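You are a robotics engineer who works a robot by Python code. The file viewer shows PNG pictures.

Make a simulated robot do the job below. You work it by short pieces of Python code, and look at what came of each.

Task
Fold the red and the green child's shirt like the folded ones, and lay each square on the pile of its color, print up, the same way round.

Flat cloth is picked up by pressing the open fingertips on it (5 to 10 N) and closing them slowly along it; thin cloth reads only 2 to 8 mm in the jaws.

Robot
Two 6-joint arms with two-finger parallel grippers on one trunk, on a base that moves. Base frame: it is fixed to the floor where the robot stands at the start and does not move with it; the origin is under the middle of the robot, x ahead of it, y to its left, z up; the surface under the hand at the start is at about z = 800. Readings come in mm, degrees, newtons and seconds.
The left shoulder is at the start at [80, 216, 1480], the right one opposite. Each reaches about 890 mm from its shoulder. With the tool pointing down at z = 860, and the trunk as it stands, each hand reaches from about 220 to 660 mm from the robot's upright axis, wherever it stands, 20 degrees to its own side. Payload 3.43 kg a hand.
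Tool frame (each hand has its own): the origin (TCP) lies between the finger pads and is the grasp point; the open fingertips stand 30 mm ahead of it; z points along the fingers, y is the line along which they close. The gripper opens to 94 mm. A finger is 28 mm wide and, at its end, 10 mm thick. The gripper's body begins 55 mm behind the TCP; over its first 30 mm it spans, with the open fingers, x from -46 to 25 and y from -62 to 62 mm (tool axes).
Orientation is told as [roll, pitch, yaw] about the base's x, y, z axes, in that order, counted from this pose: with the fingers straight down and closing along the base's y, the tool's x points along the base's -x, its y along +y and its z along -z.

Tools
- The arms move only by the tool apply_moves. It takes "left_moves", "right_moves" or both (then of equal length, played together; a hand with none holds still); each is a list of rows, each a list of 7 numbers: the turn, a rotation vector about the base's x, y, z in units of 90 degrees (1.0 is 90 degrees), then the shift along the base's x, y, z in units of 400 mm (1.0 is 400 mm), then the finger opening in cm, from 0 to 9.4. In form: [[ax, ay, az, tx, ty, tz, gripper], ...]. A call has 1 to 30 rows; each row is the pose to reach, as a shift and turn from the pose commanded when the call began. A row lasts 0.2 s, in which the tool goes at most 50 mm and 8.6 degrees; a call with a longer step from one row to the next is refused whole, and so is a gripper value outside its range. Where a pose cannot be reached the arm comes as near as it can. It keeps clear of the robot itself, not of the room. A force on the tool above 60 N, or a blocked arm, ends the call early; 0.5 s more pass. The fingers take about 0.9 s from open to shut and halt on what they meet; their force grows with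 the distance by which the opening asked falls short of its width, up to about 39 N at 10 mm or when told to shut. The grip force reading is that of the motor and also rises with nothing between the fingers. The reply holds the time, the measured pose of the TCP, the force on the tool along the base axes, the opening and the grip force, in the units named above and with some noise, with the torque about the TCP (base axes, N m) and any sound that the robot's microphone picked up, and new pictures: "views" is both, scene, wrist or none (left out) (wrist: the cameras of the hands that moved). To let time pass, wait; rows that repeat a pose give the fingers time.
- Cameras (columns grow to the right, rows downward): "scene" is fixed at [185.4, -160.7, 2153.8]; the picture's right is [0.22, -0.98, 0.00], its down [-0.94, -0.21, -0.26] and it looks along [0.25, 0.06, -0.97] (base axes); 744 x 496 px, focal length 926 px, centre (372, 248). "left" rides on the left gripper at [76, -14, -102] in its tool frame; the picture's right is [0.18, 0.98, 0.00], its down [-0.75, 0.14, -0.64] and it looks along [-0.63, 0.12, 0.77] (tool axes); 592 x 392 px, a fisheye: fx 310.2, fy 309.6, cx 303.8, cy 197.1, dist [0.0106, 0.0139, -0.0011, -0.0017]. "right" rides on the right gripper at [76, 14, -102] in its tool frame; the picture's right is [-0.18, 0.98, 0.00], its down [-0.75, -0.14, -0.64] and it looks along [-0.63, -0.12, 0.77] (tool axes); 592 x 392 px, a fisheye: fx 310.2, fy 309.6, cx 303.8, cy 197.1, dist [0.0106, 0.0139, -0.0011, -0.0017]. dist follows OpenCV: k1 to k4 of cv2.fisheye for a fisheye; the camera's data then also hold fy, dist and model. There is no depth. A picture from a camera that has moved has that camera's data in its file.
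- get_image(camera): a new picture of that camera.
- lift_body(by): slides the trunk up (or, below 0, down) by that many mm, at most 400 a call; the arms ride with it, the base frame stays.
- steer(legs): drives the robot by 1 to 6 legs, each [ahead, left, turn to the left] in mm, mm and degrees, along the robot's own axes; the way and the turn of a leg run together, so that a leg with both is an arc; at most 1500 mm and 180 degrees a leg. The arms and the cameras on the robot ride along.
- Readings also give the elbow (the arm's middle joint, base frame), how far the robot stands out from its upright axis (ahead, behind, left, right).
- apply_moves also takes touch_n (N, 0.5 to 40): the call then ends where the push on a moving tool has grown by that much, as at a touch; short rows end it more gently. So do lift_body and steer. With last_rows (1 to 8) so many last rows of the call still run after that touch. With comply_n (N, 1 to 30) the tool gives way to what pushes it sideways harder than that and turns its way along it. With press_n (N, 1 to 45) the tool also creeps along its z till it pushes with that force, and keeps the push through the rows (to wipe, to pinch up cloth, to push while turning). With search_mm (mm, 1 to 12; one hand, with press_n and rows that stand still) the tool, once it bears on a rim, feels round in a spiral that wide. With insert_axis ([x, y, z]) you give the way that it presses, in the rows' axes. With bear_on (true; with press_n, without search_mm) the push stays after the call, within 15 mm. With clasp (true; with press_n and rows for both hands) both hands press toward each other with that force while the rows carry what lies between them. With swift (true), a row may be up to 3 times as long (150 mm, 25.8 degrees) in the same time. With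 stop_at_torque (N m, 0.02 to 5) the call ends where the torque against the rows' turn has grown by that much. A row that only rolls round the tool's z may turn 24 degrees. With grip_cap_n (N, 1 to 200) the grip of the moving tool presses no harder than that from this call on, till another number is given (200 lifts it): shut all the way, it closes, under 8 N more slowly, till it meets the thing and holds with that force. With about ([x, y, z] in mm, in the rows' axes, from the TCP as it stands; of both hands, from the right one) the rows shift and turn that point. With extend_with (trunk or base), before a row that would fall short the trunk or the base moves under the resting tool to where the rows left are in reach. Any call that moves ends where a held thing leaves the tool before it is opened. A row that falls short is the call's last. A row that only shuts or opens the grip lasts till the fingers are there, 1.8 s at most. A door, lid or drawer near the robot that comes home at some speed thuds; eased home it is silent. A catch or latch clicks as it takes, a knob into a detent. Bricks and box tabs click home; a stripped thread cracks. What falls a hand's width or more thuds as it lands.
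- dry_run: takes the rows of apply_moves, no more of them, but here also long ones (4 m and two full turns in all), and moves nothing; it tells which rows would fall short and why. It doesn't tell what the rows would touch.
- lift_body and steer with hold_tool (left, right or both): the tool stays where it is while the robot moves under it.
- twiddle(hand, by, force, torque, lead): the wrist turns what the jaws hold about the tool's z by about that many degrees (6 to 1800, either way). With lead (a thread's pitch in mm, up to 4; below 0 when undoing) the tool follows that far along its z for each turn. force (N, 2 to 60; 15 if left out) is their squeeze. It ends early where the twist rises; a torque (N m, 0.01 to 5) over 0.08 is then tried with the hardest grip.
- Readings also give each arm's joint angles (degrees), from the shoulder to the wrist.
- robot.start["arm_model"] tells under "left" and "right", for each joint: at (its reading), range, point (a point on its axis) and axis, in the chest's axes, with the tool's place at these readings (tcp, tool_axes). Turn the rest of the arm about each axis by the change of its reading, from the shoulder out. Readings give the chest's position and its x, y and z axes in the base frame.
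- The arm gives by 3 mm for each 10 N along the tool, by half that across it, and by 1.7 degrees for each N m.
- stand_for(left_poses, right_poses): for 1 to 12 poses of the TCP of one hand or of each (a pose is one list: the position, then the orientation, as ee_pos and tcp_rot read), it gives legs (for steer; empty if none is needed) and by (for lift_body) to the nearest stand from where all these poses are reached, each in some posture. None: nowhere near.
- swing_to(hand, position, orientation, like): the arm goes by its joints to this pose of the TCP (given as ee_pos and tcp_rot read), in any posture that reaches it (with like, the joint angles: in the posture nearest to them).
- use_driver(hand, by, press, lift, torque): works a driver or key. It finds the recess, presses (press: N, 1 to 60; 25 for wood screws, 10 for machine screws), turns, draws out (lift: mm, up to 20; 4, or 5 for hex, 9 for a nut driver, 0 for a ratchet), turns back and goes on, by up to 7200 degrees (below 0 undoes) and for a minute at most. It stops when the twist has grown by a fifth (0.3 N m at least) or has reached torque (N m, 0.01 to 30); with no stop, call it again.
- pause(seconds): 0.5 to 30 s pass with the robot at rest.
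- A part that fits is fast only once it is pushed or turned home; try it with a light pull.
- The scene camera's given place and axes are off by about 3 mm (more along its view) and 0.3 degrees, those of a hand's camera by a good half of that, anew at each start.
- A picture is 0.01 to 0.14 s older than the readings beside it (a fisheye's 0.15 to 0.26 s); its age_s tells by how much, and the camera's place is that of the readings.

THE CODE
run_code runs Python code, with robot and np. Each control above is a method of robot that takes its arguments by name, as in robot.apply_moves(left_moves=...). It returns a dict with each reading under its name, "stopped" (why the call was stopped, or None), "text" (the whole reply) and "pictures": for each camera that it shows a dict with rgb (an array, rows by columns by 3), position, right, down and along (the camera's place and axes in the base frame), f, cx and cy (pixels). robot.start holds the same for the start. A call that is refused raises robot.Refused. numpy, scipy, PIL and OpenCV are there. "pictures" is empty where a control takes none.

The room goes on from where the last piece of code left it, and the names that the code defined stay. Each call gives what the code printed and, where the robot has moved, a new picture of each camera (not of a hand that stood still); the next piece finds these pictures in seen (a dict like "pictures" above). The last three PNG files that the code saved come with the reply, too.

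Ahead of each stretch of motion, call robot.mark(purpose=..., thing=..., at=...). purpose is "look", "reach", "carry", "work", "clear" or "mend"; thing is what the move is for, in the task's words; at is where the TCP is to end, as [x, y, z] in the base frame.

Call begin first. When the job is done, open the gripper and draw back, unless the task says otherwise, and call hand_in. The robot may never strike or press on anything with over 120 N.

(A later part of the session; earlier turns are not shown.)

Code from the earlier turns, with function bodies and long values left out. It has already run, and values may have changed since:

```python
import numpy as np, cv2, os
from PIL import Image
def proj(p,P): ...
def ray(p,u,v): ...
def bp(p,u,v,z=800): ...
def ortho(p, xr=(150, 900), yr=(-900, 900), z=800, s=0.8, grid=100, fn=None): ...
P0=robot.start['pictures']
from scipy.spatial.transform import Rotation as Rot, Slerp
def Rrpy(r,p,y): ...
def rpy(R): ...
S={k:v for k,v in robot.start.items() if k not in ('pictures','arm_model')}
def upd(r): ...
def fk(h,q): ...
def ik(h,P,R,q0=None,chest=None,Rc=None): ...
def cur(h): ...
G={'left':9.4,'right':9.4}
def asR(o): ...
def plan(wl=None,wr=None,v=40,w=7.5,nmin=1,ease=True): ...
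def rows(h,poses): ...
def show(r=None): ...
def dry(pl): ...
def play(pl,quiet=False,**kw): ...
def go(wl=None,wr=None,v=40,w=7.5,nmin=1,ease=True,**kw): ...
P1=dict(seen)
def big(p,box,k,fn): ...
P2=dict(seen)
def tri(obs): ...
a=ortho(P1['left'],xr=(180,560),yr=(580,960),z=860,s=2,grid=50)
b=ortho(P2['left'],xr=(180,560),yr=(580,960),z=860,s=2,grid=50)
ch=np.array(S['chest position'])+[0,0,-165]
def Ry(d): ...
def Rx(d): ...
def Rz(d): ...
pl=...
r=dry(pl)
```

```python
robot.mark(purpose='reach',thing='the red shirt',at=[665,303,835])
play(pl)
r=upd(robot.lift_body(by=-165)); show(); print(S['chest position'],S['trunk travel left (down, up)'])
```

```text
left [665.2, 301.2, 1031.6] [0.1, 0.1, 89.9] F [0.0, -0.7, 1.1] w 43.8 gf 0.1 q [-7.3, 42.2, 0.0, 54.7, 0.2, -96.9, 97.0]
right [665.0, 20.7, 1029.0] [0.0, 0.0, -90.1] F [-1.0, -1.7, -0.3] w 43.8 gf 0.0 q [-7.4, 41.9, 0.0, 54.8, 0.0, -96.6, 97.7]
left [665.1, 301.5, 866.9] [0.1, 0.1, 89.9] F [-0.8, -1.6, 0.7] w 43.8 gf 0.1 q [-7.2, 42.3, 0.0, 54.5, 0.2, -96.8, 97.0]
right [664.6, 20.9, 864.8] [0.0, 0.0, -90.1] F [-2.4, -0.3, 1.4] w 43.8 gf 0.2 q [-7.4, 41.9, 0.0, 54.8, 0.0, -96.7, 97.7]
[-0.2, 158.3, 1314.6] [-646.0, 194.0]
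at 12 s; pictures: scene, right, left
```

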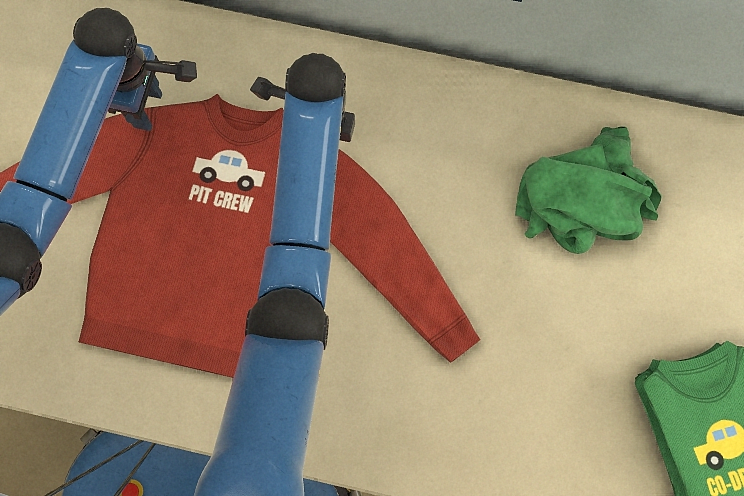

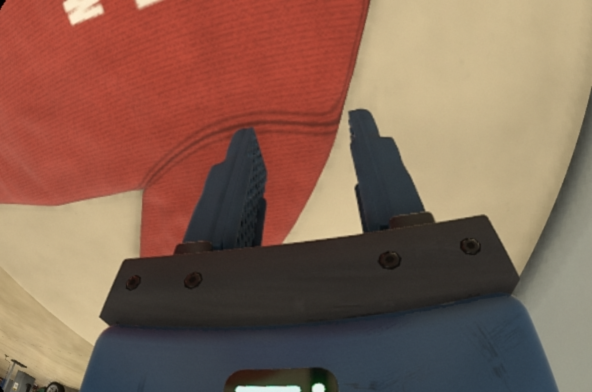

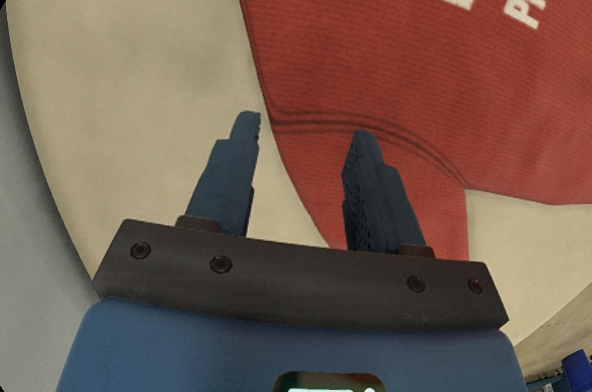

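```python
P3=dict(seen)
a=ortho(P3['left'],xr=(560,760),yr=(200,400),z=806,s=3.5,grid=20)
b=ortho(P3['right'],xr=(560,760),yr=(-80,120),z=806,s=3.5,grid=20)
Image.fromarray(np.hstack([a,b])).save('v.png')
print('shoulder pt L',bp(P3['left'],271,123,806),bp(P3['left'],271,123,801),'R',bp(P3['right'],338,122,806))
print('armpit L',tri([(P3['left'],466,189),(P1['scene'],110,192)]),'R',tri([(P3['right'],142,190),(P1['scene'],327,240)]))
```

```text
shoulder pt L [682.71215077 307.68968987 806.        ] [682.82623039 310.20320216 801.        ] R [683.62139449  17.86659428 806.        ]
armpit L (array([538.1, 330.3, 806. ]), array([0.1, 0.1])) R (array([536.6,  -9.8, 802.2]), array([2., 2.]))
at 12 s; pictures: v.png
```

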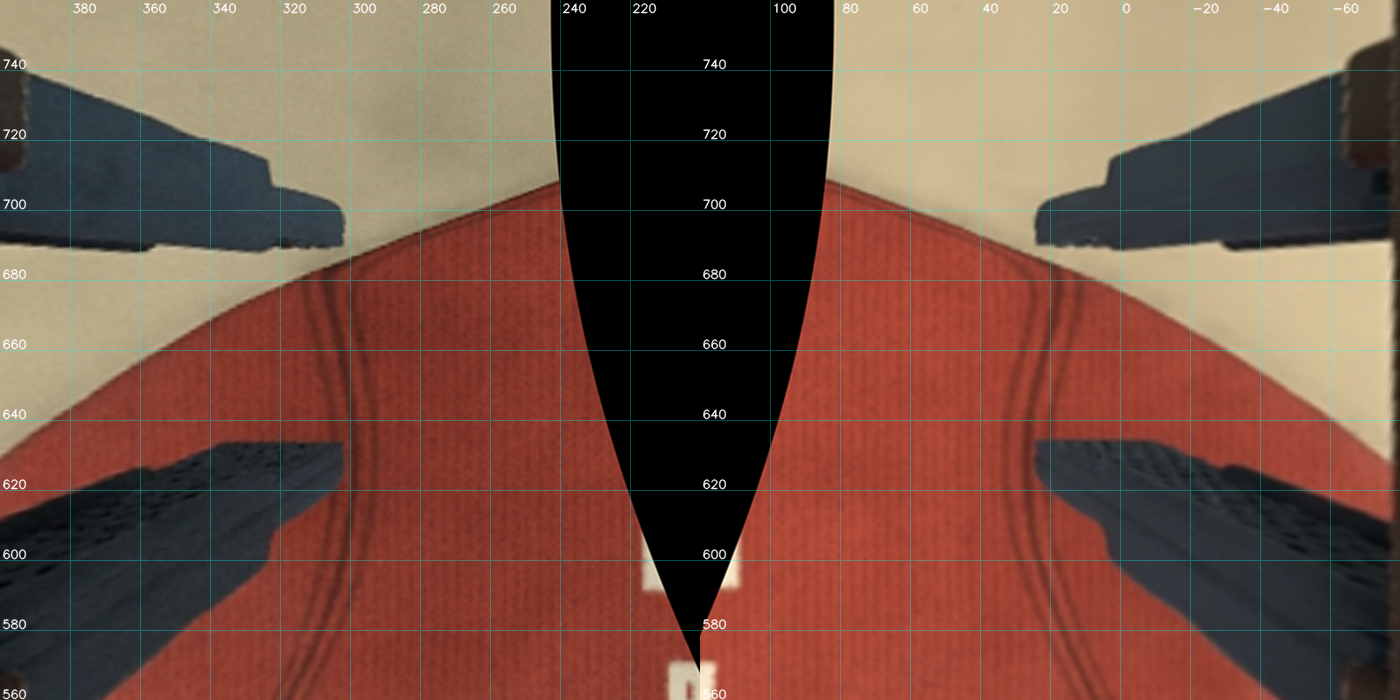

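```python
robot.mark(purpose='reach',thing='the red shirt',at=[656,303,832])
go([((656,303,839),(0,0,90))],[((656,22,839),(0,0,-90))],v=15)
z=lambda g:[0,0,0,0,0,0,g]
r=upd(robot.apply_moves(left_moves=[z(4.2)]*4,right_moves=[z(4.2)]*4,press_n=7)); print(r['text'])
```

```text
left [656.2, 303.3, 838.9] [0.1, 0.1, 89.9] F [0.4, -2.2, 1.2] w 43.8 gf 0.0 q [-7.2, 40.2, 0.0, 53.4, 0.2, -93.6, 96.9]
right [656.5, 22.3, 838.7] [0.0, -0.1, -90.1] F [-0.4, -0.3, 2.5] w 43.8 gf 0.0 q [-7.7, 40.1, 0.0, 53.5, -0.1, -93.6, 98.0]
time: 14.4
left_ee_pos: [655.7, 303.4, 833.0]
left_tcp_rot: [0.2, -0.3, 89.9]
left_ft_force: [0.1, -1.7, 3.1]
left_mean force: [0.43, -1.82, 2.01]
left_torque: [0.23, 0.08, 0.09]
left_grip_width: 41.9
left_grip_force: 0.0
left_joint angles: [-7.3, 40.4, 0.0, 52.0, -0.3, -92.6, 97.0]
left_elbow: [340.0, 342.0, 1063.0]
right_ee_pos: [656.2, 22.0, 833.6]
right_tcp_rot: [-0.1, -0.1, -90.1]
right_ft_force: [-1.8, -0.4, 2.4]
right_mean force: [-1.08, -0.47, 2.54]
right_torque: [-0.15, -0.32, 0.02]
right_grip_width: 41.9
right_grip_force: 0.0
right_joint angles: [-7.6, 40.2, 0.0, 52.3, 0.0, -92.6, 98.0]
right_elbow: [340.0, -21.0, 1062.0]
left joints allow a turn about the tool's z of: [270.0, -70.0]
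right joints allow a turn about the tool's z of: [70.0, -270.0]
trunk travel left (down, up): [-646.0, 194.0]
robot x, y, heading: [3.2, 163.3, 0.2]
stands out: [700.0, 330.0, 320.0, 320.0]
chest position: [0.2, 158.2, 1314.5]
chest axes: [[1.0, 0.0036, -0.0002], [-0.0036, 1.0, 0.0], [0.0002, 0.0, 1.0]]
at 14 s; pictures: scene, right, left
```

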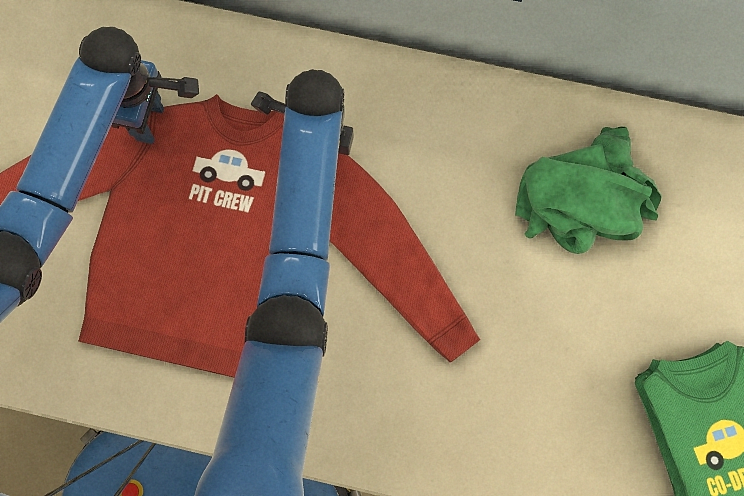

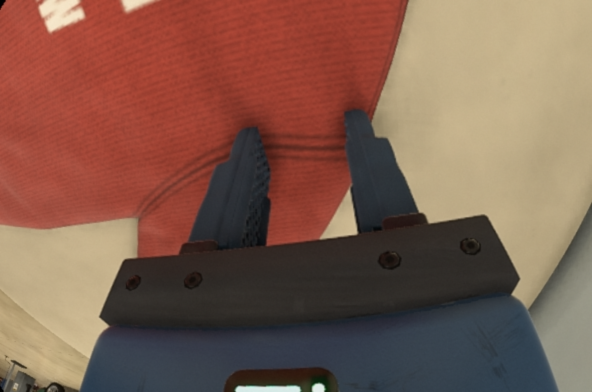

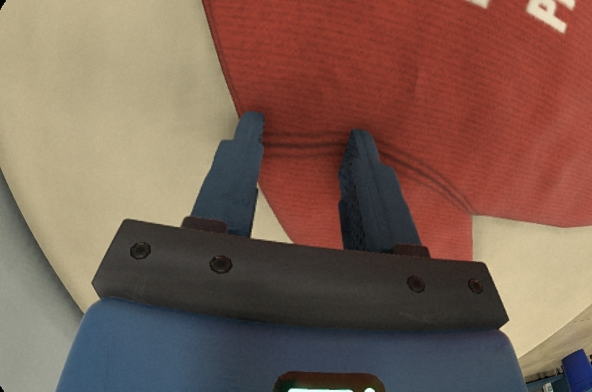

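```python
gs=[4.2]*5+[3.6,3.0,2.4,1.8,1.2,0.6,0,0]
r=upd(robot.apply_moves(left_moves=[z(g) for g in gs],right_moves=[z(g) for g in gs],press_n=7)); G['left']=G['right']=0; print(r['text'])
```

```text
time: 34.0
left_ee_pos: [655.4, 302.9, 832.6]
left_tcp_rot: [0.0, 0.2, 90.0]
left_ft_force: [-0.5, -2.8, 6.8]
left_mean force: [-0.47, -1.62, 6.9]
left_torque: [0.16, 0.04, 0.13]
left_grip_width: 3.8
left_grip_force: 38.8
left_joint angles: [-7.2, 40.3, 0.0, 51.7, 0.2, -92.1, 97.0]
left_elbow: [340.0, 342.0, 1062.0]
right_ee_pos: [655.8, 22.2, 832.5]
right_tcp_rot: [0.1, 0.2, -90.1]
right_ft_force: [-0.9, 0.5, 7.0]
right_mean force: [-0.99, 0.29, 6.89]
right_torque: [-0.16, -0.11, -0.06]
right_grip_width: 5.4
right_grip_force: 5.6
right_joint angles: [-7.6, 40.2, 0.0, 51.9, 0.2, -92.1, 97.9]
right_elbow: [341.0, -22.0, 1062.0]
left joints allow a turn about the tool's z of: [270.0, -70.0]
right joints allow a turn about the tool's z of: [70.0, -270.0]
trunk travel left (down, up): [-646.0, 194.0]
robot x, y, heading: [3.2, 163.3, 0.2]
stands out: [700.0, 330.0, 320.0, 320.0]
chest position: [-1.3, 158.0, 1314.6]
chest axes: [[1.0, 0.0036, 0.001], [-0.0036, 1.0, 0.0002], [-0.001, -0.0002, 1.0]]
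at 34 s; pictures: scene, right, left
```

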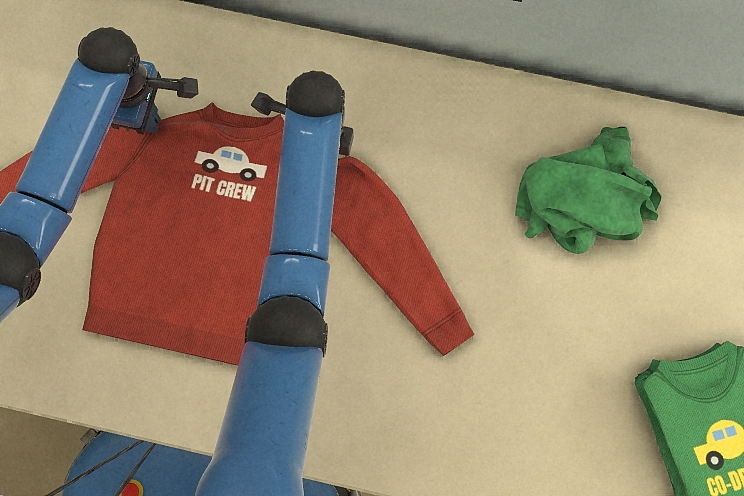

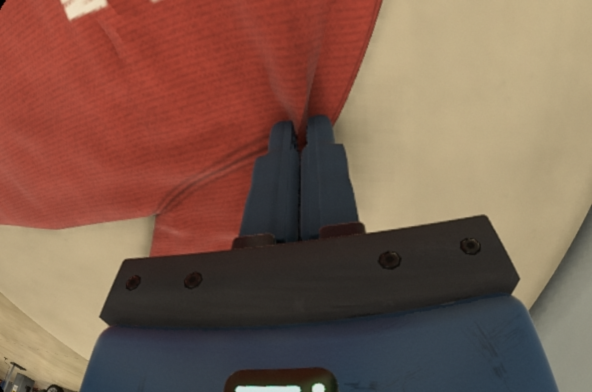

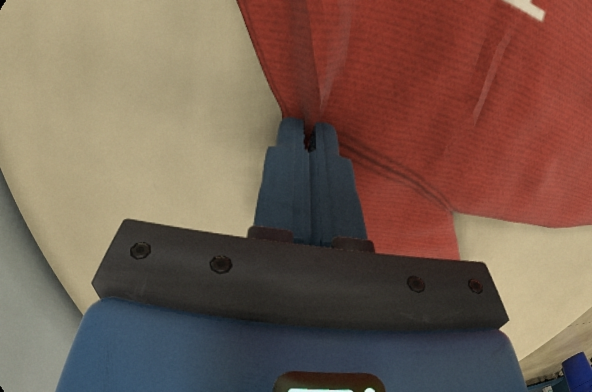

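```python
r=robot.get_image(camera='right'); print(r['text'])
show()
RL=Rrpy(0,0,90); RR=Rrpy(0,0,-90)
wp=[(657,880,0),(668,1000,-15),(690,1140,-34),(705,1250,-49)]
pl=plan([((x,303,zz),Ry(pt)@RL,0) for x,zz,pt in wp],[((x,22,zz),Ry(pt)@RR,0) for x,zz,pt in wp],v=[15,30,35,35])
dry(pl);
```

```text
taken
left [655.4, 302.9, 832.6] [0.0, 0.2, 90.0] F [-0.5, -2.8, 6.8] w 3.8 gf 38.8 q [-7.2, 40.3, 0.0, 51.7, 0.2, -92.1, 97.0]
right [655.8, 22.2, 832.5] [0.1, 0.2, -90.1] F [-0.9, 0.5, 7.0] w 5.4 gf 5.6 q [-7.6, 40.2, 0.0, 51.9, 0.2, -92.1, 97.9]
16 rows; every row is in reach
at 34 s; pictures: scene
```

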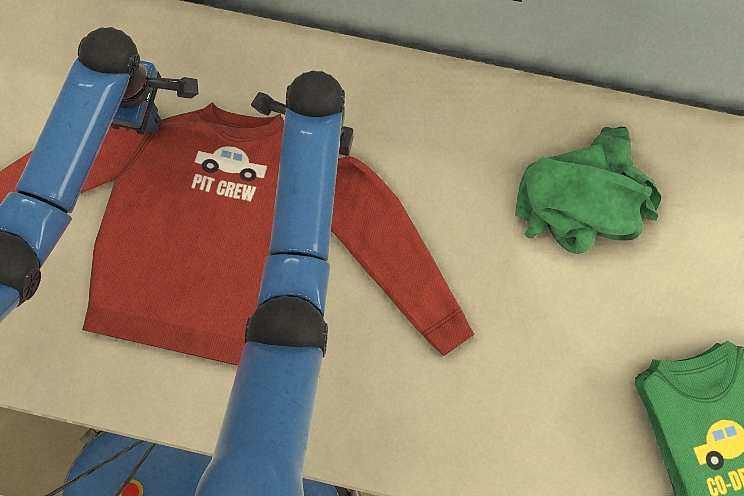

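```python
robot.mark(purpose='work',thing='the red shirt (turn it print down)',at=[705,303,1250])
go([((657,303,900),Ry(-3)@RL,0)],[((657,22,900),Ry(-3)@RR,0)],v=15)
```

```text
left [657.2, 302.9, 896.1] [-2.8, -0.5, 90.3] F [0.2, -3.0, -0.3] w 3.8 gf 38.5 q [-7.6, 38.8, 0.0, 66.1, -0.9, -102.2, 97.4]
right [657.3, 21.7, 896.6] [2.8, -0.3, -89.7] F [-1.5, 1.4, -0.5] w 3.5 gf 38.7 q [-7.8, 38.7, 0.0, 66.4, -0.7, -102.4, 97.6]
at 36 s; pictures: scene, right, left
```

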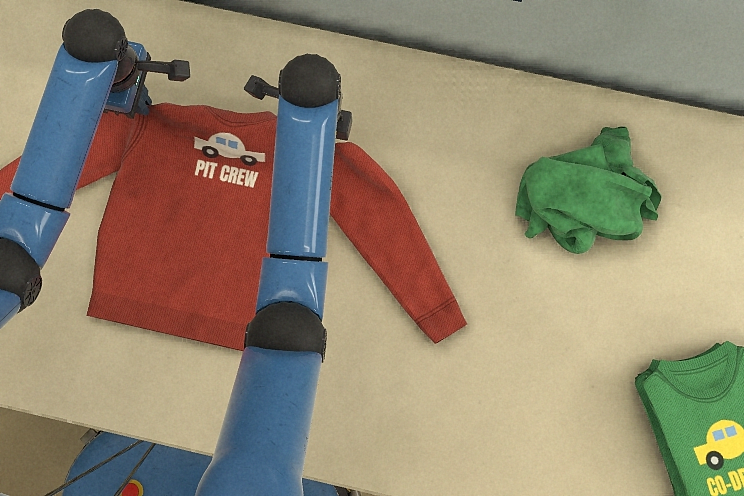

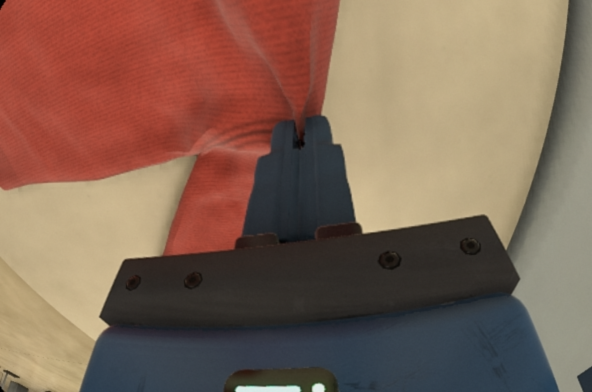

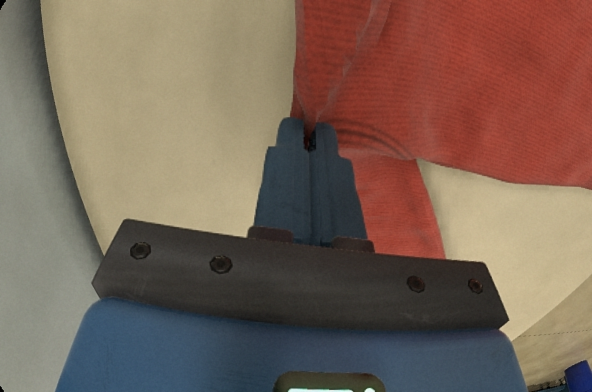

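```python
wp=[(668,1000,-15),(690,1140,-34),(705,1250,-49)]
go([((x,302,zz),Ry(pt)@RL,0) for x,zz,pt in wp],[((x,23,zz),Ry(pt)@RR,0) for x,zz,pt in wp],v=[30,35,25])
```

```text
left [705.2, 302.5, 1249.7] [-49.5, 0.2, 89.6] F [-1.3, -1.2, 0.4] w 3.5 gf 38.3 q [-8.7, 50.6, 0.0, 103.7, -6.3, -104.9, 93.8]
right [705.0, 22.8, 1249.4] [49.4, 0.1, -89.8] F [-2.0, 0.2, -1.2] w 3.5 gf 38.9 q [-9.4, 50.6, 0.0, 103.7, -7.3, -105.1, 94.4]
at 39 s; pictures: scene, right, left
```

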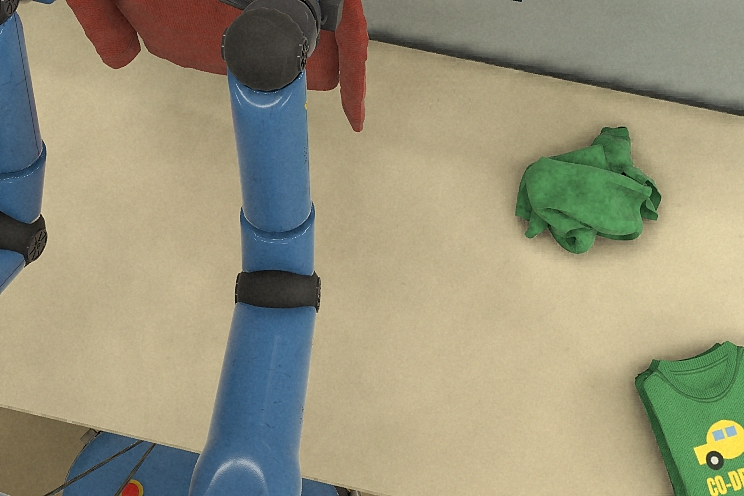

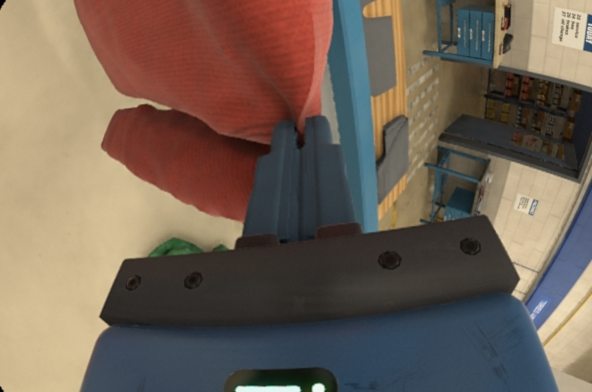

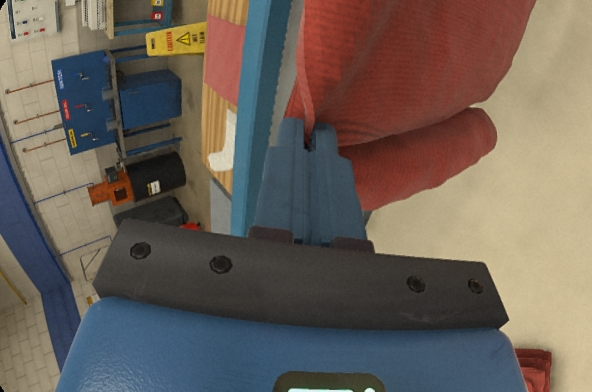

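```python
P4={c:robot.get_image(camera=c)['pictures'][c] for c in('scene','left','right')}
print('cuffR',tri([(P4['scene'],357,130),(P4['right'],103,147)]),'cuffL',tri([(P4['scene'],112,67),(P4['left'],495,135)]))
for u,v in[(150,52),(220,73),(335,90)]: print(bp(P4['scene'],u,v,850),bp(P4['scene'],u,v,820))
Image.fromarray(np.vstack([big(P4['scene'],(0,0,500,170),2.368,None)[:,:1184],np.hstack([P4['left']['rgb'],P4['right']['rgb']])])).save('v.png')
wp=[(640,1175,-42),(520,1050,-33),(400,925,-22),(315,850,-12),(262,838,-5)]
pl=plan([((x,302,zz),Ry(pt)@RL,0) for x,zz,pt in wp],[((x,23,zz),Ry(pt)@RR,0) for x,zz,pt in wp],v=[28,30,30,25,18])
dry(pl);
```

```text
cuffR (array([684.7, -24.4, 892. ]), array([2., 2.])) cuffL (array([698.7, 342.6, 909.8]), array([3.7, 3.7]))
[759.01559216 320.42006893 850.        ] [772.21429423 331.49048009 820.        ]
[748.51751488 205.50011931 850.        ] [761.47465972 213.92626103 820.        ]
[759.68962384  26.51777187 850.        ] [772.90383516  30.82558991 820.        ]
24 rows; every row is in reach
at 41 s; pictures: scene, v.png
```

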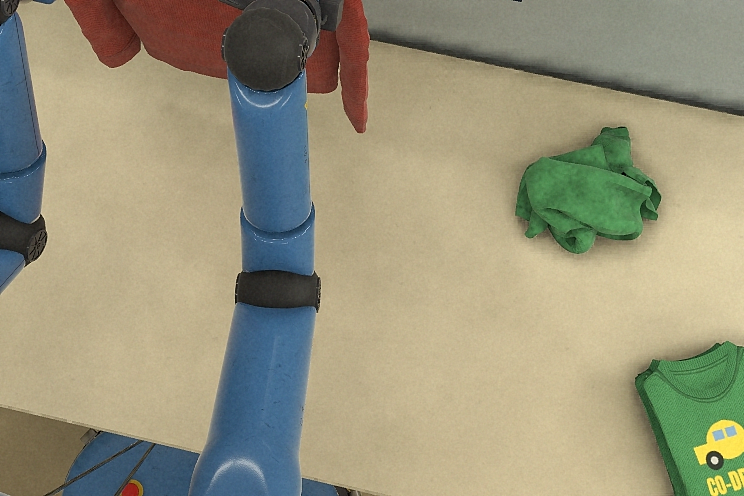

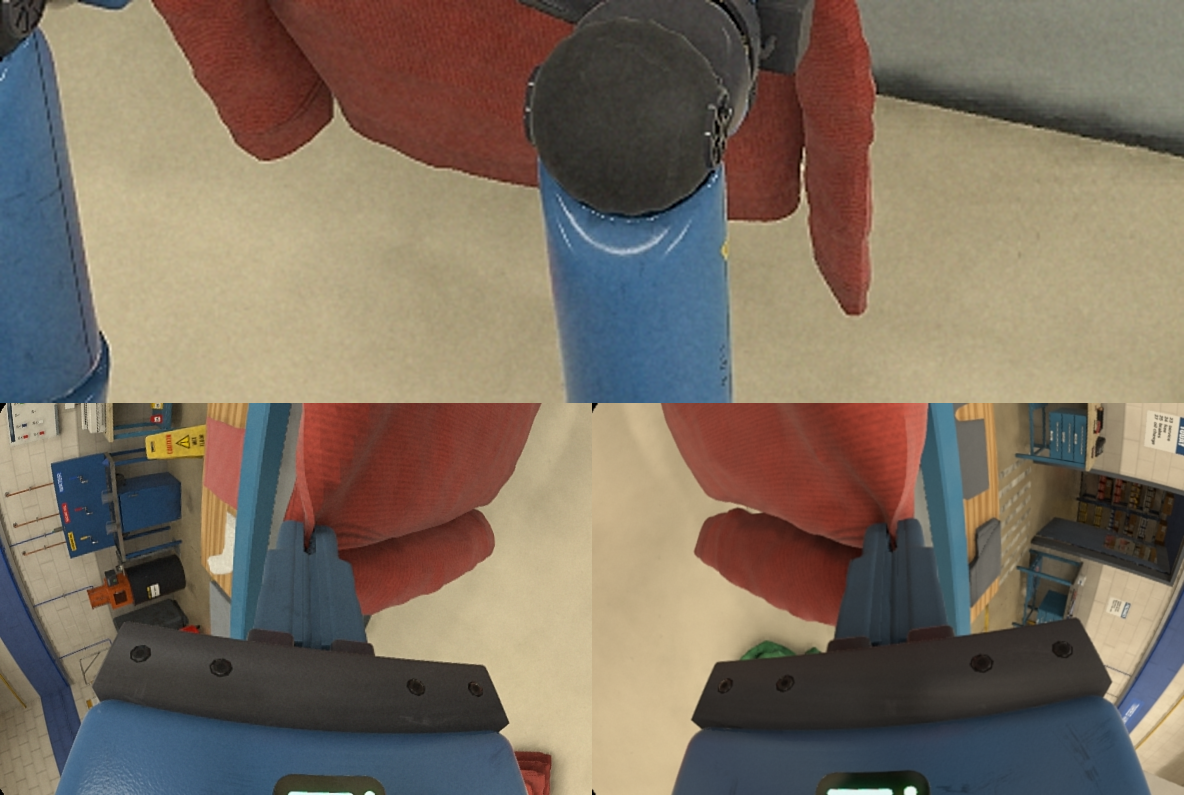

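```python
robot.mark(purpose='work',thing='the red shirt (lay it print down)',at=[283,302,838])
wp=[(660,1178,-43),(540,1055,-34),(420,930,-23),(335,853,-12),(283,838,-4)]
go([((x,302,zz),Ry(pt)@RL,0) for x,zz,pt in wp],[((x,23,zz),Ry(pt)@RR,0) for x,zz,pt in wp],v=[26,28,28,24,18])
```

```text
left [282.3, 301.9, 839.5] [-3.7, -0.4, 90.0] F [1.0, -1.8, 3.8] w 3.5 gf 38.7 q [-21.4, -22.8, 0.0, 133.5, -1.8, -107.5, 110.6]
right [282.6, 23.2, 838.7] [3.7, 0.1, -90.1] F [-0.1, 0.9, 4.4] w 3.5 gf 39.0 q [-22.8, -22.6, 0.0, 133.3, -1.4, -107.3, 112.6]
at 47 s; pictures: scene, right, left
```

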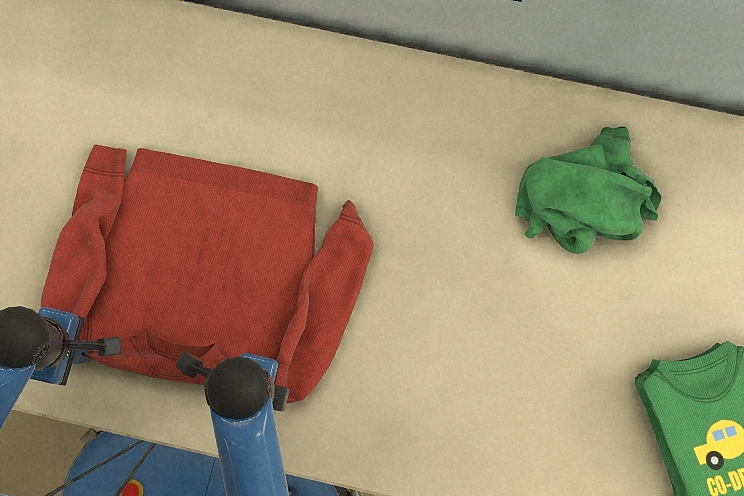

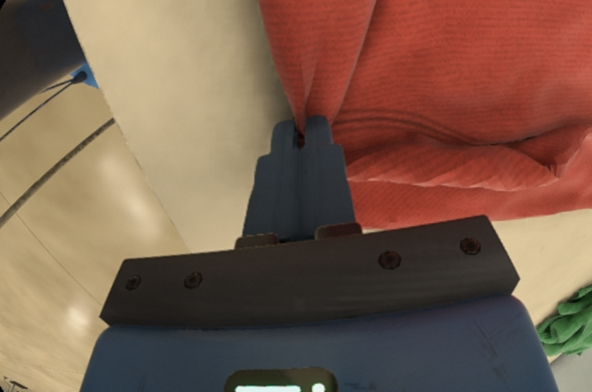

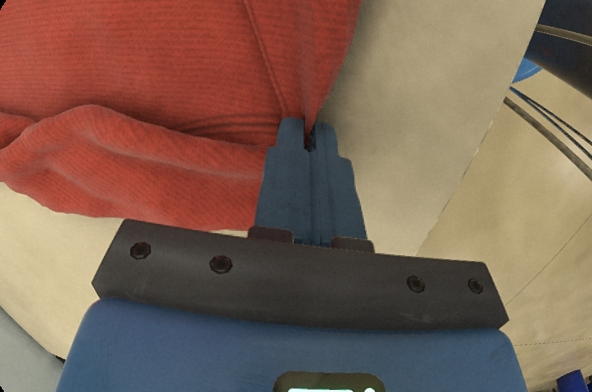

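```python
P5=dict(seen)
SOFF=np.array([-6.,0,0])
def sc(p):
    q=dict(p); q['position']=np.asarray(p['position'])+SOFF; return q
ortho(sc(P5['scene']),xr=(170,720),yr=(-150,480),z=806,s=2,grid=50,fn='v.png');
```

```text
at 47 s; pictures: v.png
```

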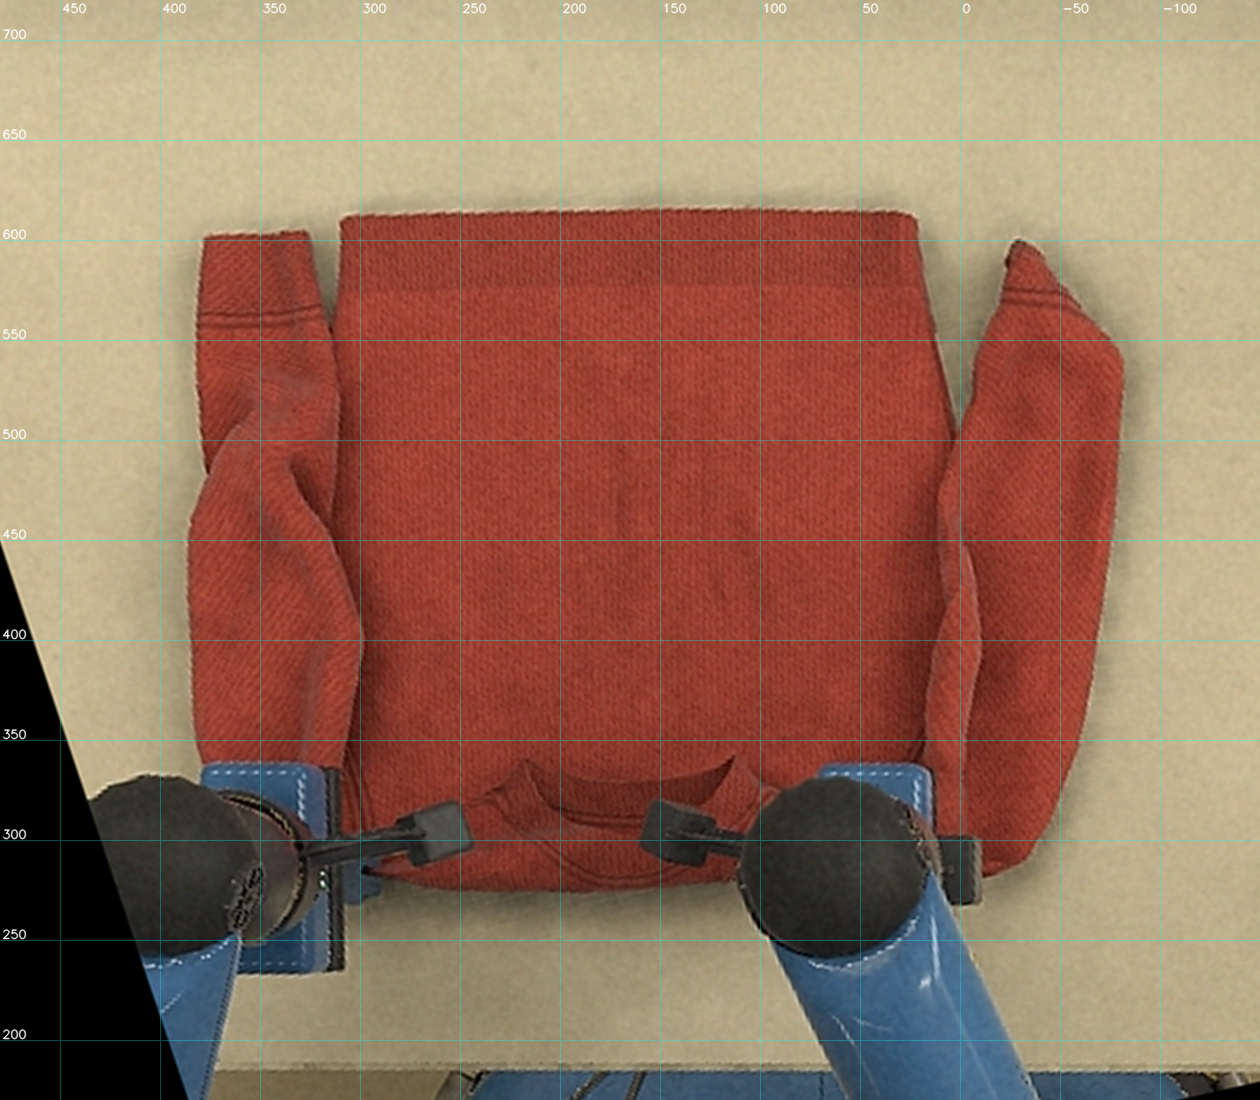

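```python
robot.mark(purpose='clear',thing='the red shirt',at=[290,330,910])
r=upd(robot.apply_moves(left_moves=[z(2.4)],right_moves=[z(2.4)])); G['left']=G['right']=2.4
go([((274,303,865),RL,2.4),((290,335,910),Rrpy(0,0,70),3.6)],[((274,22,865),RR,2.4),((290,-10,910),Rrpy(0,0,-70),3.6)],v=20)
P6={c:robot.get_image(camera=c)['pictures'][c] for c in('scene',)}
ortho(sc(P6['scene']),xr=(170,720),yr=(-150,480),z=806,s=2,grid=50,fn='v.png');
```

```text
left [274.2, 303.7, 863.5] [-0.6, 0.3, 89.5] F [-0.5, -1.1, 0.0] w 27.5 gf 0.1 q [-20.0, -21.2, 0.0, 137.1, 0.1, -115.2, 109.3]
right [274.3, 22.4, 862.6] [0.7, -0.1, -89.6] F [-1.1, 1.0, -1.1] w 27.5 gf 0.0 q [-22.4, -20.9, 0.0, 136.7, -0.3, -115.2, 112.1]
at 49 s; pictures: scene, right, left, v.png
```

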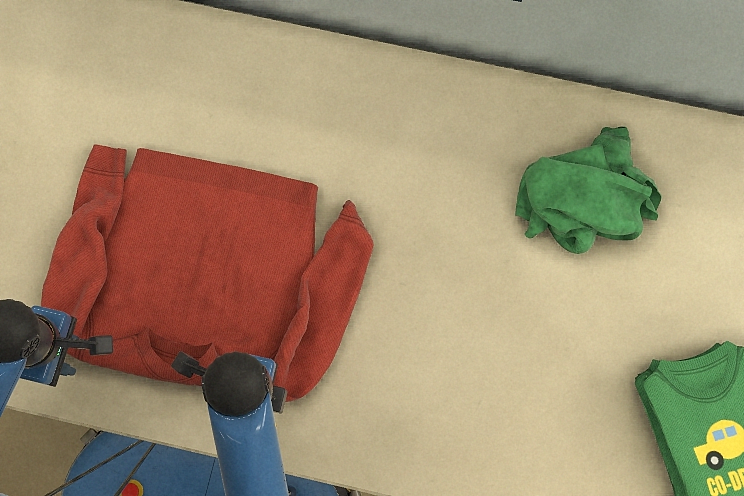

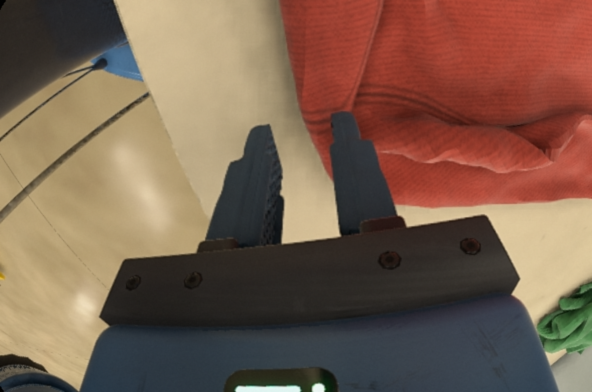

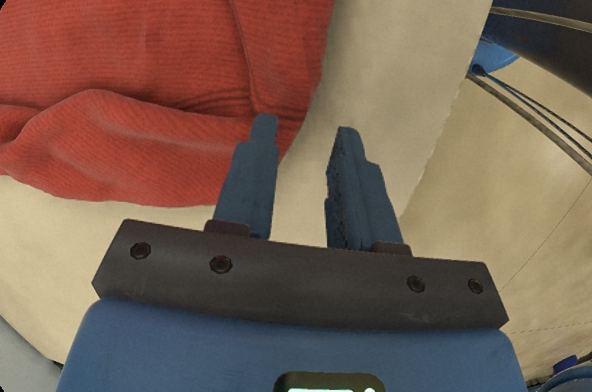

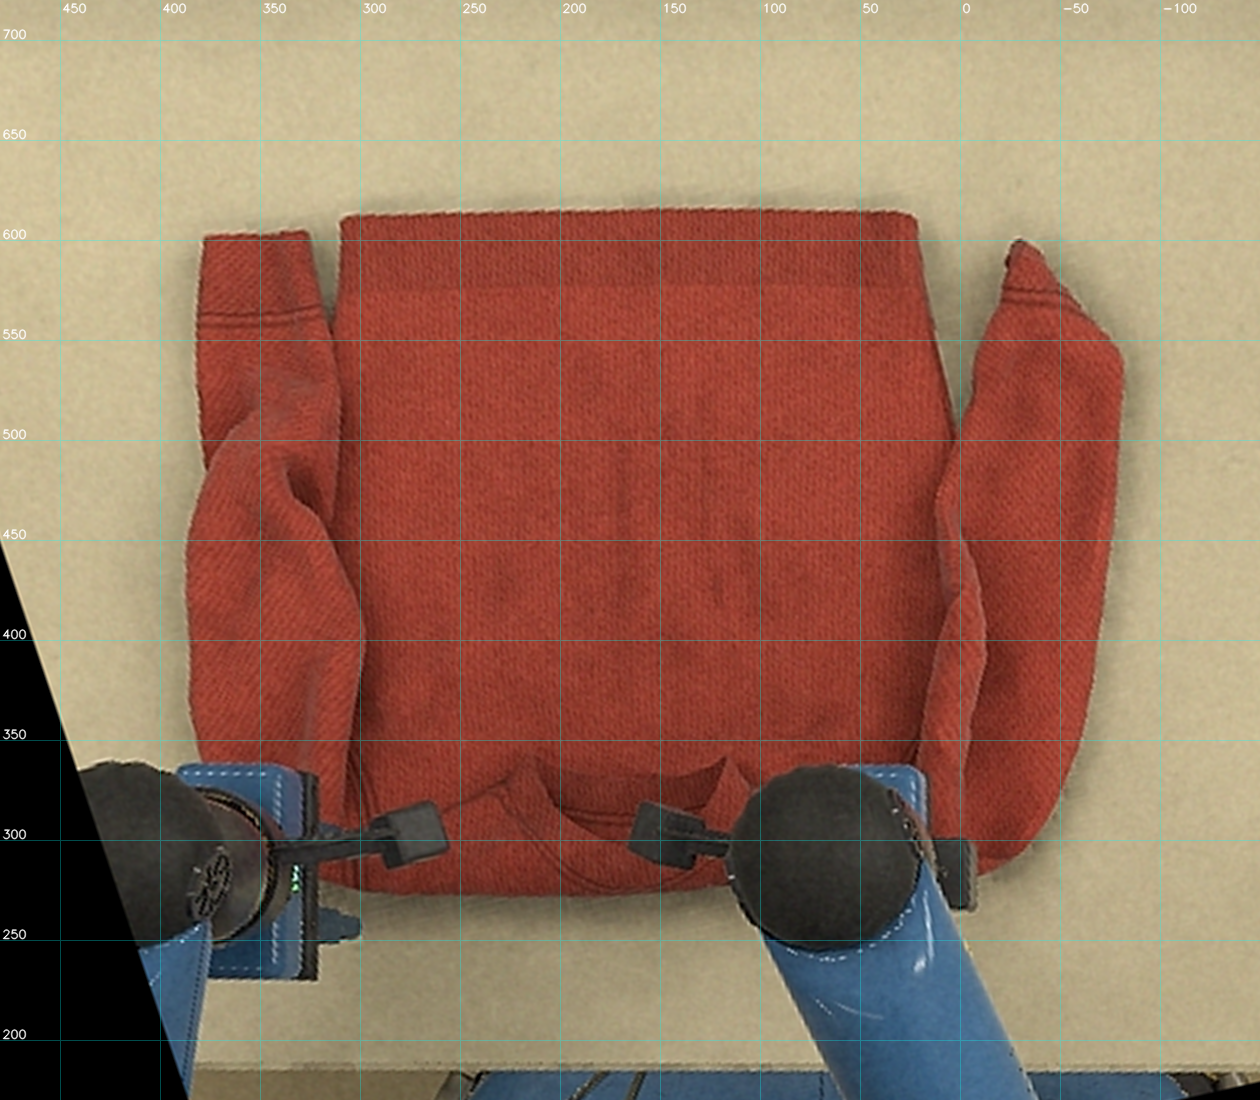

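```python
print(S['text'][:400])
def dry(pl,quiet=False):
    N=len(next(iter(pl.values()))); st=max(1,int(np.ceil(N/30)))
    kw={h+'_moves':rows(h,pl[h][::-1][::st][::-1]) for h in pl}
    r=robot.dry_run(**kw); ok='every row is in reach' in r['text']
    if not(quiet and ok): print(N,'rows;',r['text'])
    return ok
class Short(Exception): pass
def go(wl=None,wr=None,v=40,w=7.5,nmin=1,ease=True,**kw):
    pl=plan(wl,wr,v,w,nmin,ease)
    if not dry(pl,True): raise Short()
    r=play(pl,**kw)
    for h in pl:
        e=np.linalg.norm(np.array(S[h+'_ee_pos'])-pl[h][-1][0])
        if e>6: print('!! off',h,round(e,1),r['text'][:300])
    return r
print(ik('left',(205,165,838),Rrpy(0,0,0)),ik('left',(260,165,875),Rrpy(0,0,0)))
robot.mark(purpose='mend',thing='the red shirt (collar flopped over)',at=[321,165,836])
go([((315,260,866),(0,0,55),4.5),((321,165,852),(0,0,0),5.0)],[((390,-10,885),(0,0,-55),4.5),((540,-50,900),(0,0,0),6)],v=35)
```

```text
time: 48.6
left_ee_pos: [274.2, 303.7, 863.5]
left_tcp_rot: [-0.6, 0.3, 89.5]
left_ft_force: [-0.5, -1.1, 0.0]
left_torque: [0.18, -0.01, 0.17]
left_grip_width: 27.5
left_grip_force: 0.1
left_joint angles: [-20.0, -21.2, 0.0, 137.1, 0.1, -115.2, 109.3]
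left_elbow: [-12.0, 407.0, 964.0]
left hand out of reach, approached as far as the arm can: row 3 (row 3: joint 5 at its end (1 is at the shoulder)
(array([ -59.1,  -15.8,    0. ,  128.3,    0. , -112.4,   58.9]), 0.0) (array([ -49.3,  -10.9,    0. ,  128.6,    0. , -115. ,   49.1]), 19.2)
13 rows; left hand would fall short: row 2, 3, 4, 5, 6, 7, 8, 9, 10, 11, 12 (row 2: joint 5 at its end (1 is at the shoulder); short by 8.0 mm and 4.0 degrees; the last pose is in reach with the trunk moved by 50.0 mm; with extend_with the robot looks for a place from which the rows are in reach)
right hand would fall short: row 1, 2, 3, 4, 5, 6, 7, 8, 9, 10, 11, 12, 13 (row 1: joint 5 at its end (1 is at the shoulder); short by 8.0 mm and 2.0 degrees; the last pose is in reach with the trunk moved by 50.0 mm; with extend_with the robot looks for a place from which the rows are in reach)
Traceback (most recent call last):
  File "code21", line 20, in <module>
    go([((315,260,866),(0,0,55),4.5),((321,165,852),(0,0,0),5.0)],[((390,-10,885),(0,0,-55),4.5),((540,-50,900),(0,0,0),6)],v=35)
    ~~^^^^^^^^^^^^^^^^^^^^^^^^^^^^^^^^^^^^^^^^^^^^^^^^^^^^^^^^^^^^^^^^^^^^^^^^^^^^^^^^^^^^^^^^^^^^^^^^^^^^^^^^^^^^^^^^^^^^^^^^^^^
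  File "code21", line 12, in go
    if not dry(pl,True): raise Short()
                         ^^^^^^^^^^^^^
Short
at 49 s; pictures: scene
```

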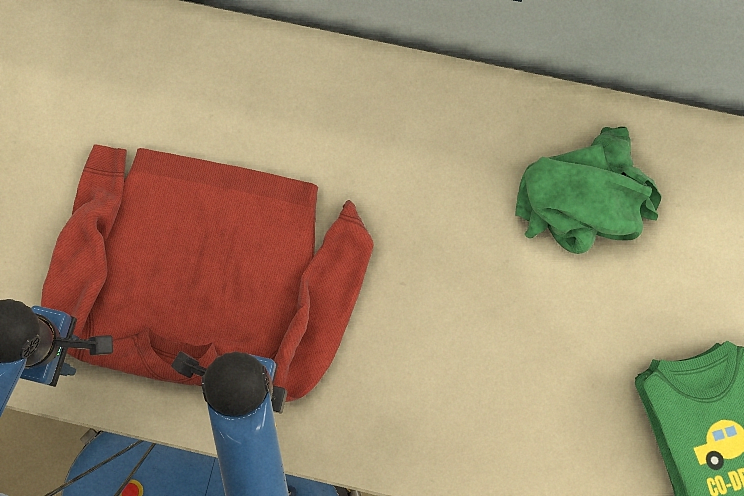

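```python
r=upd(robot.lift_body(by=80)); show()
go([((308,265,900),(0,0,55),4.5),((321,165,850),(0,0,0),5.0)],[((390,-10,915),(0,0,-55),4.5),((540,-50,900),(0,0,0),6)],v=35)
```

```text
left [274.5, 303.8, 943.4] [-0.6, 0.3, 89.5] F [0.2, -1.2, 0.5] w 27.5 gf 0.0 q [-20.0, -21.2, 0.0, 137.0, 0.1, -115.2, 109.3]
right [274.2, 22.3, 942.6] [0.6, -0.1, -89.6] F [-1.3, -0.5, 0.8] w 27.5 gf 0.0 q [-22.4, -20.9, 0.0, 136.7, -0.3, -115.2, 112.1]
left [320.8, 164.5, 850.0] [-0.1, 0.0, -0.2] F [-0.2, -1.4, 0.8] w 50.6 gf 0.1 q [-41.2, -5.7, 0.0, 106.8, 0.0, -101.0, 40.7]
right [540.3, -50.5, 900.2] [0.2, 0.2, -0.2] F [-1.2, -0.3, 0.5] w 60.2 gf 0.2 q [-0.5, 17.4, 0.0, 87.4, 0.2, -105.0, 1.0]
at 54 s; pictures: scene, right, left
```

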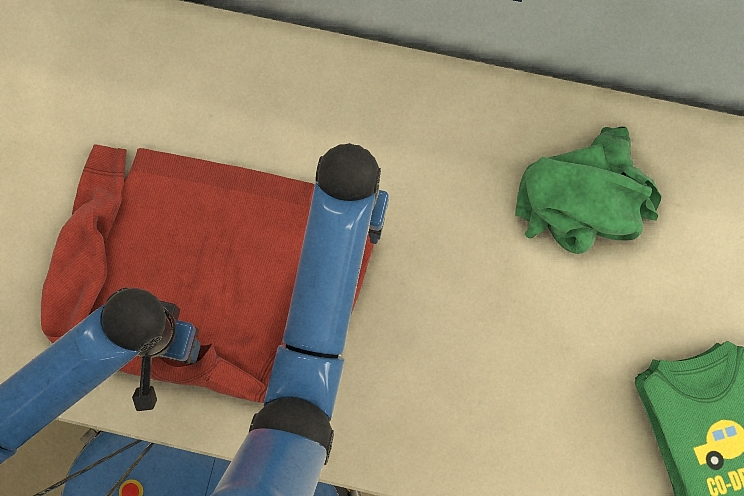

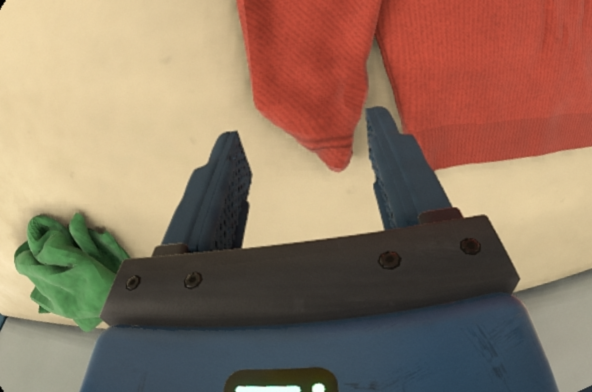

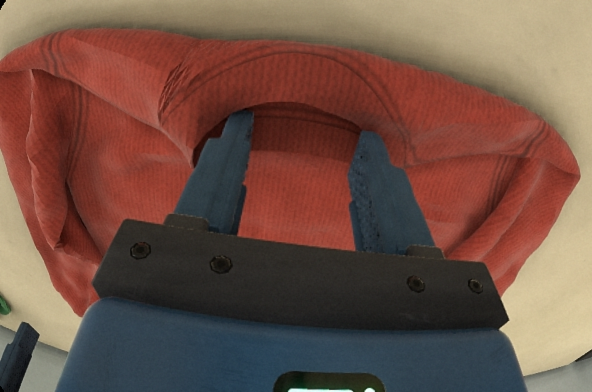

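```python
P7=dict(seen)
a=ortho(P7['left'],xr=(240,400),yr=(70,260),z=808,s=4,grid=20)
b=big(P7['left'],(140,20,460,200),3.556,None)[:640]
Image.fromarray(np.hstack([a[:b.shape[0]],b])).save('v.png')
```

```text
at 54 s; pictures: v.png
```

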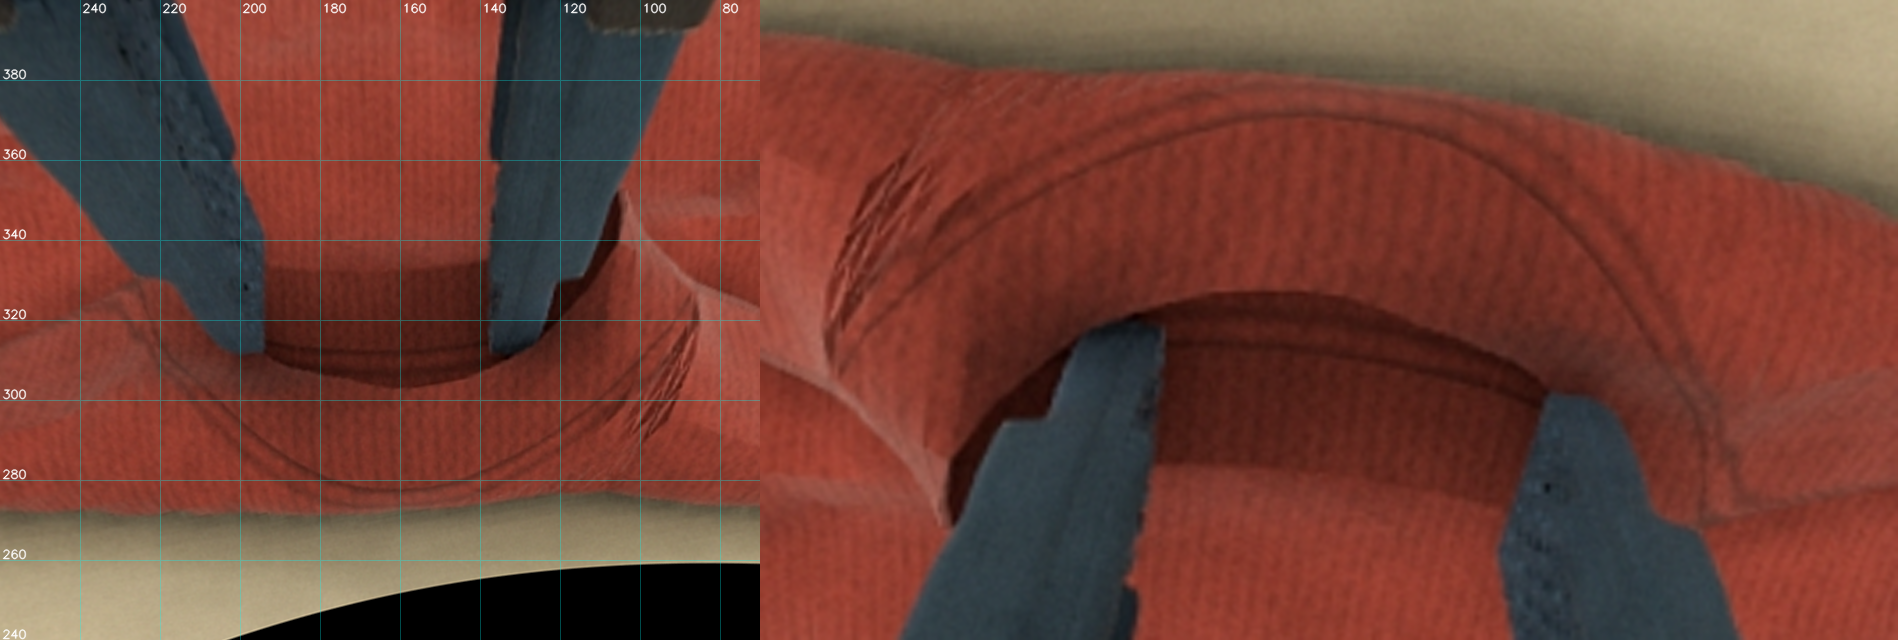

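```python
go([((324,165,836),(0,0,0),5.0)],None,v=6)
t0=S['time']
r=upd(robot.apply_moves(left_moves=[z(3.4),z(1.8),z(0),z(0)])); G['left']=0; show(); print(S['time']-t0)
```

```text
left [324.0, 164.8, 836.7] [-0.1, 0.0, -0.2] F [-0.2, -0.4, 0.7] w 49.6 gf 0.1 q [-40.7, -5.5, 0.0, 104.2, 0.0, -98.6, 40.3]
right [540.1, -50.5, 900.2] [0.2, 0.2, -0.2] F [-1.3, -0.3, 0.5] w 60.2 gf 0.0 q [-0.5, 17.4, 0.0, 87.4, 0.2, -105.0, 1.0]
left [324.3, 164.7, 836.0] [0.0, 0.1, -0.2] F [-0.2, -1.1, 0.6] w 0.3 gf 0.3 q [-40.7, -5.4, 0.0, 103.9, 0.0, -98.6, 40.3]
right [540.1, -50.5, 900.2] [0.2, 0.2, -0.2] F [-1.2, -0.2, 0.6] w 60.2 gf 0.0 q [-0.5, 17.4, 0.0, 87.4, 0.3, -105.0, 1.0]
15.399999999999999
at 71 s; pictures: scene, left
```

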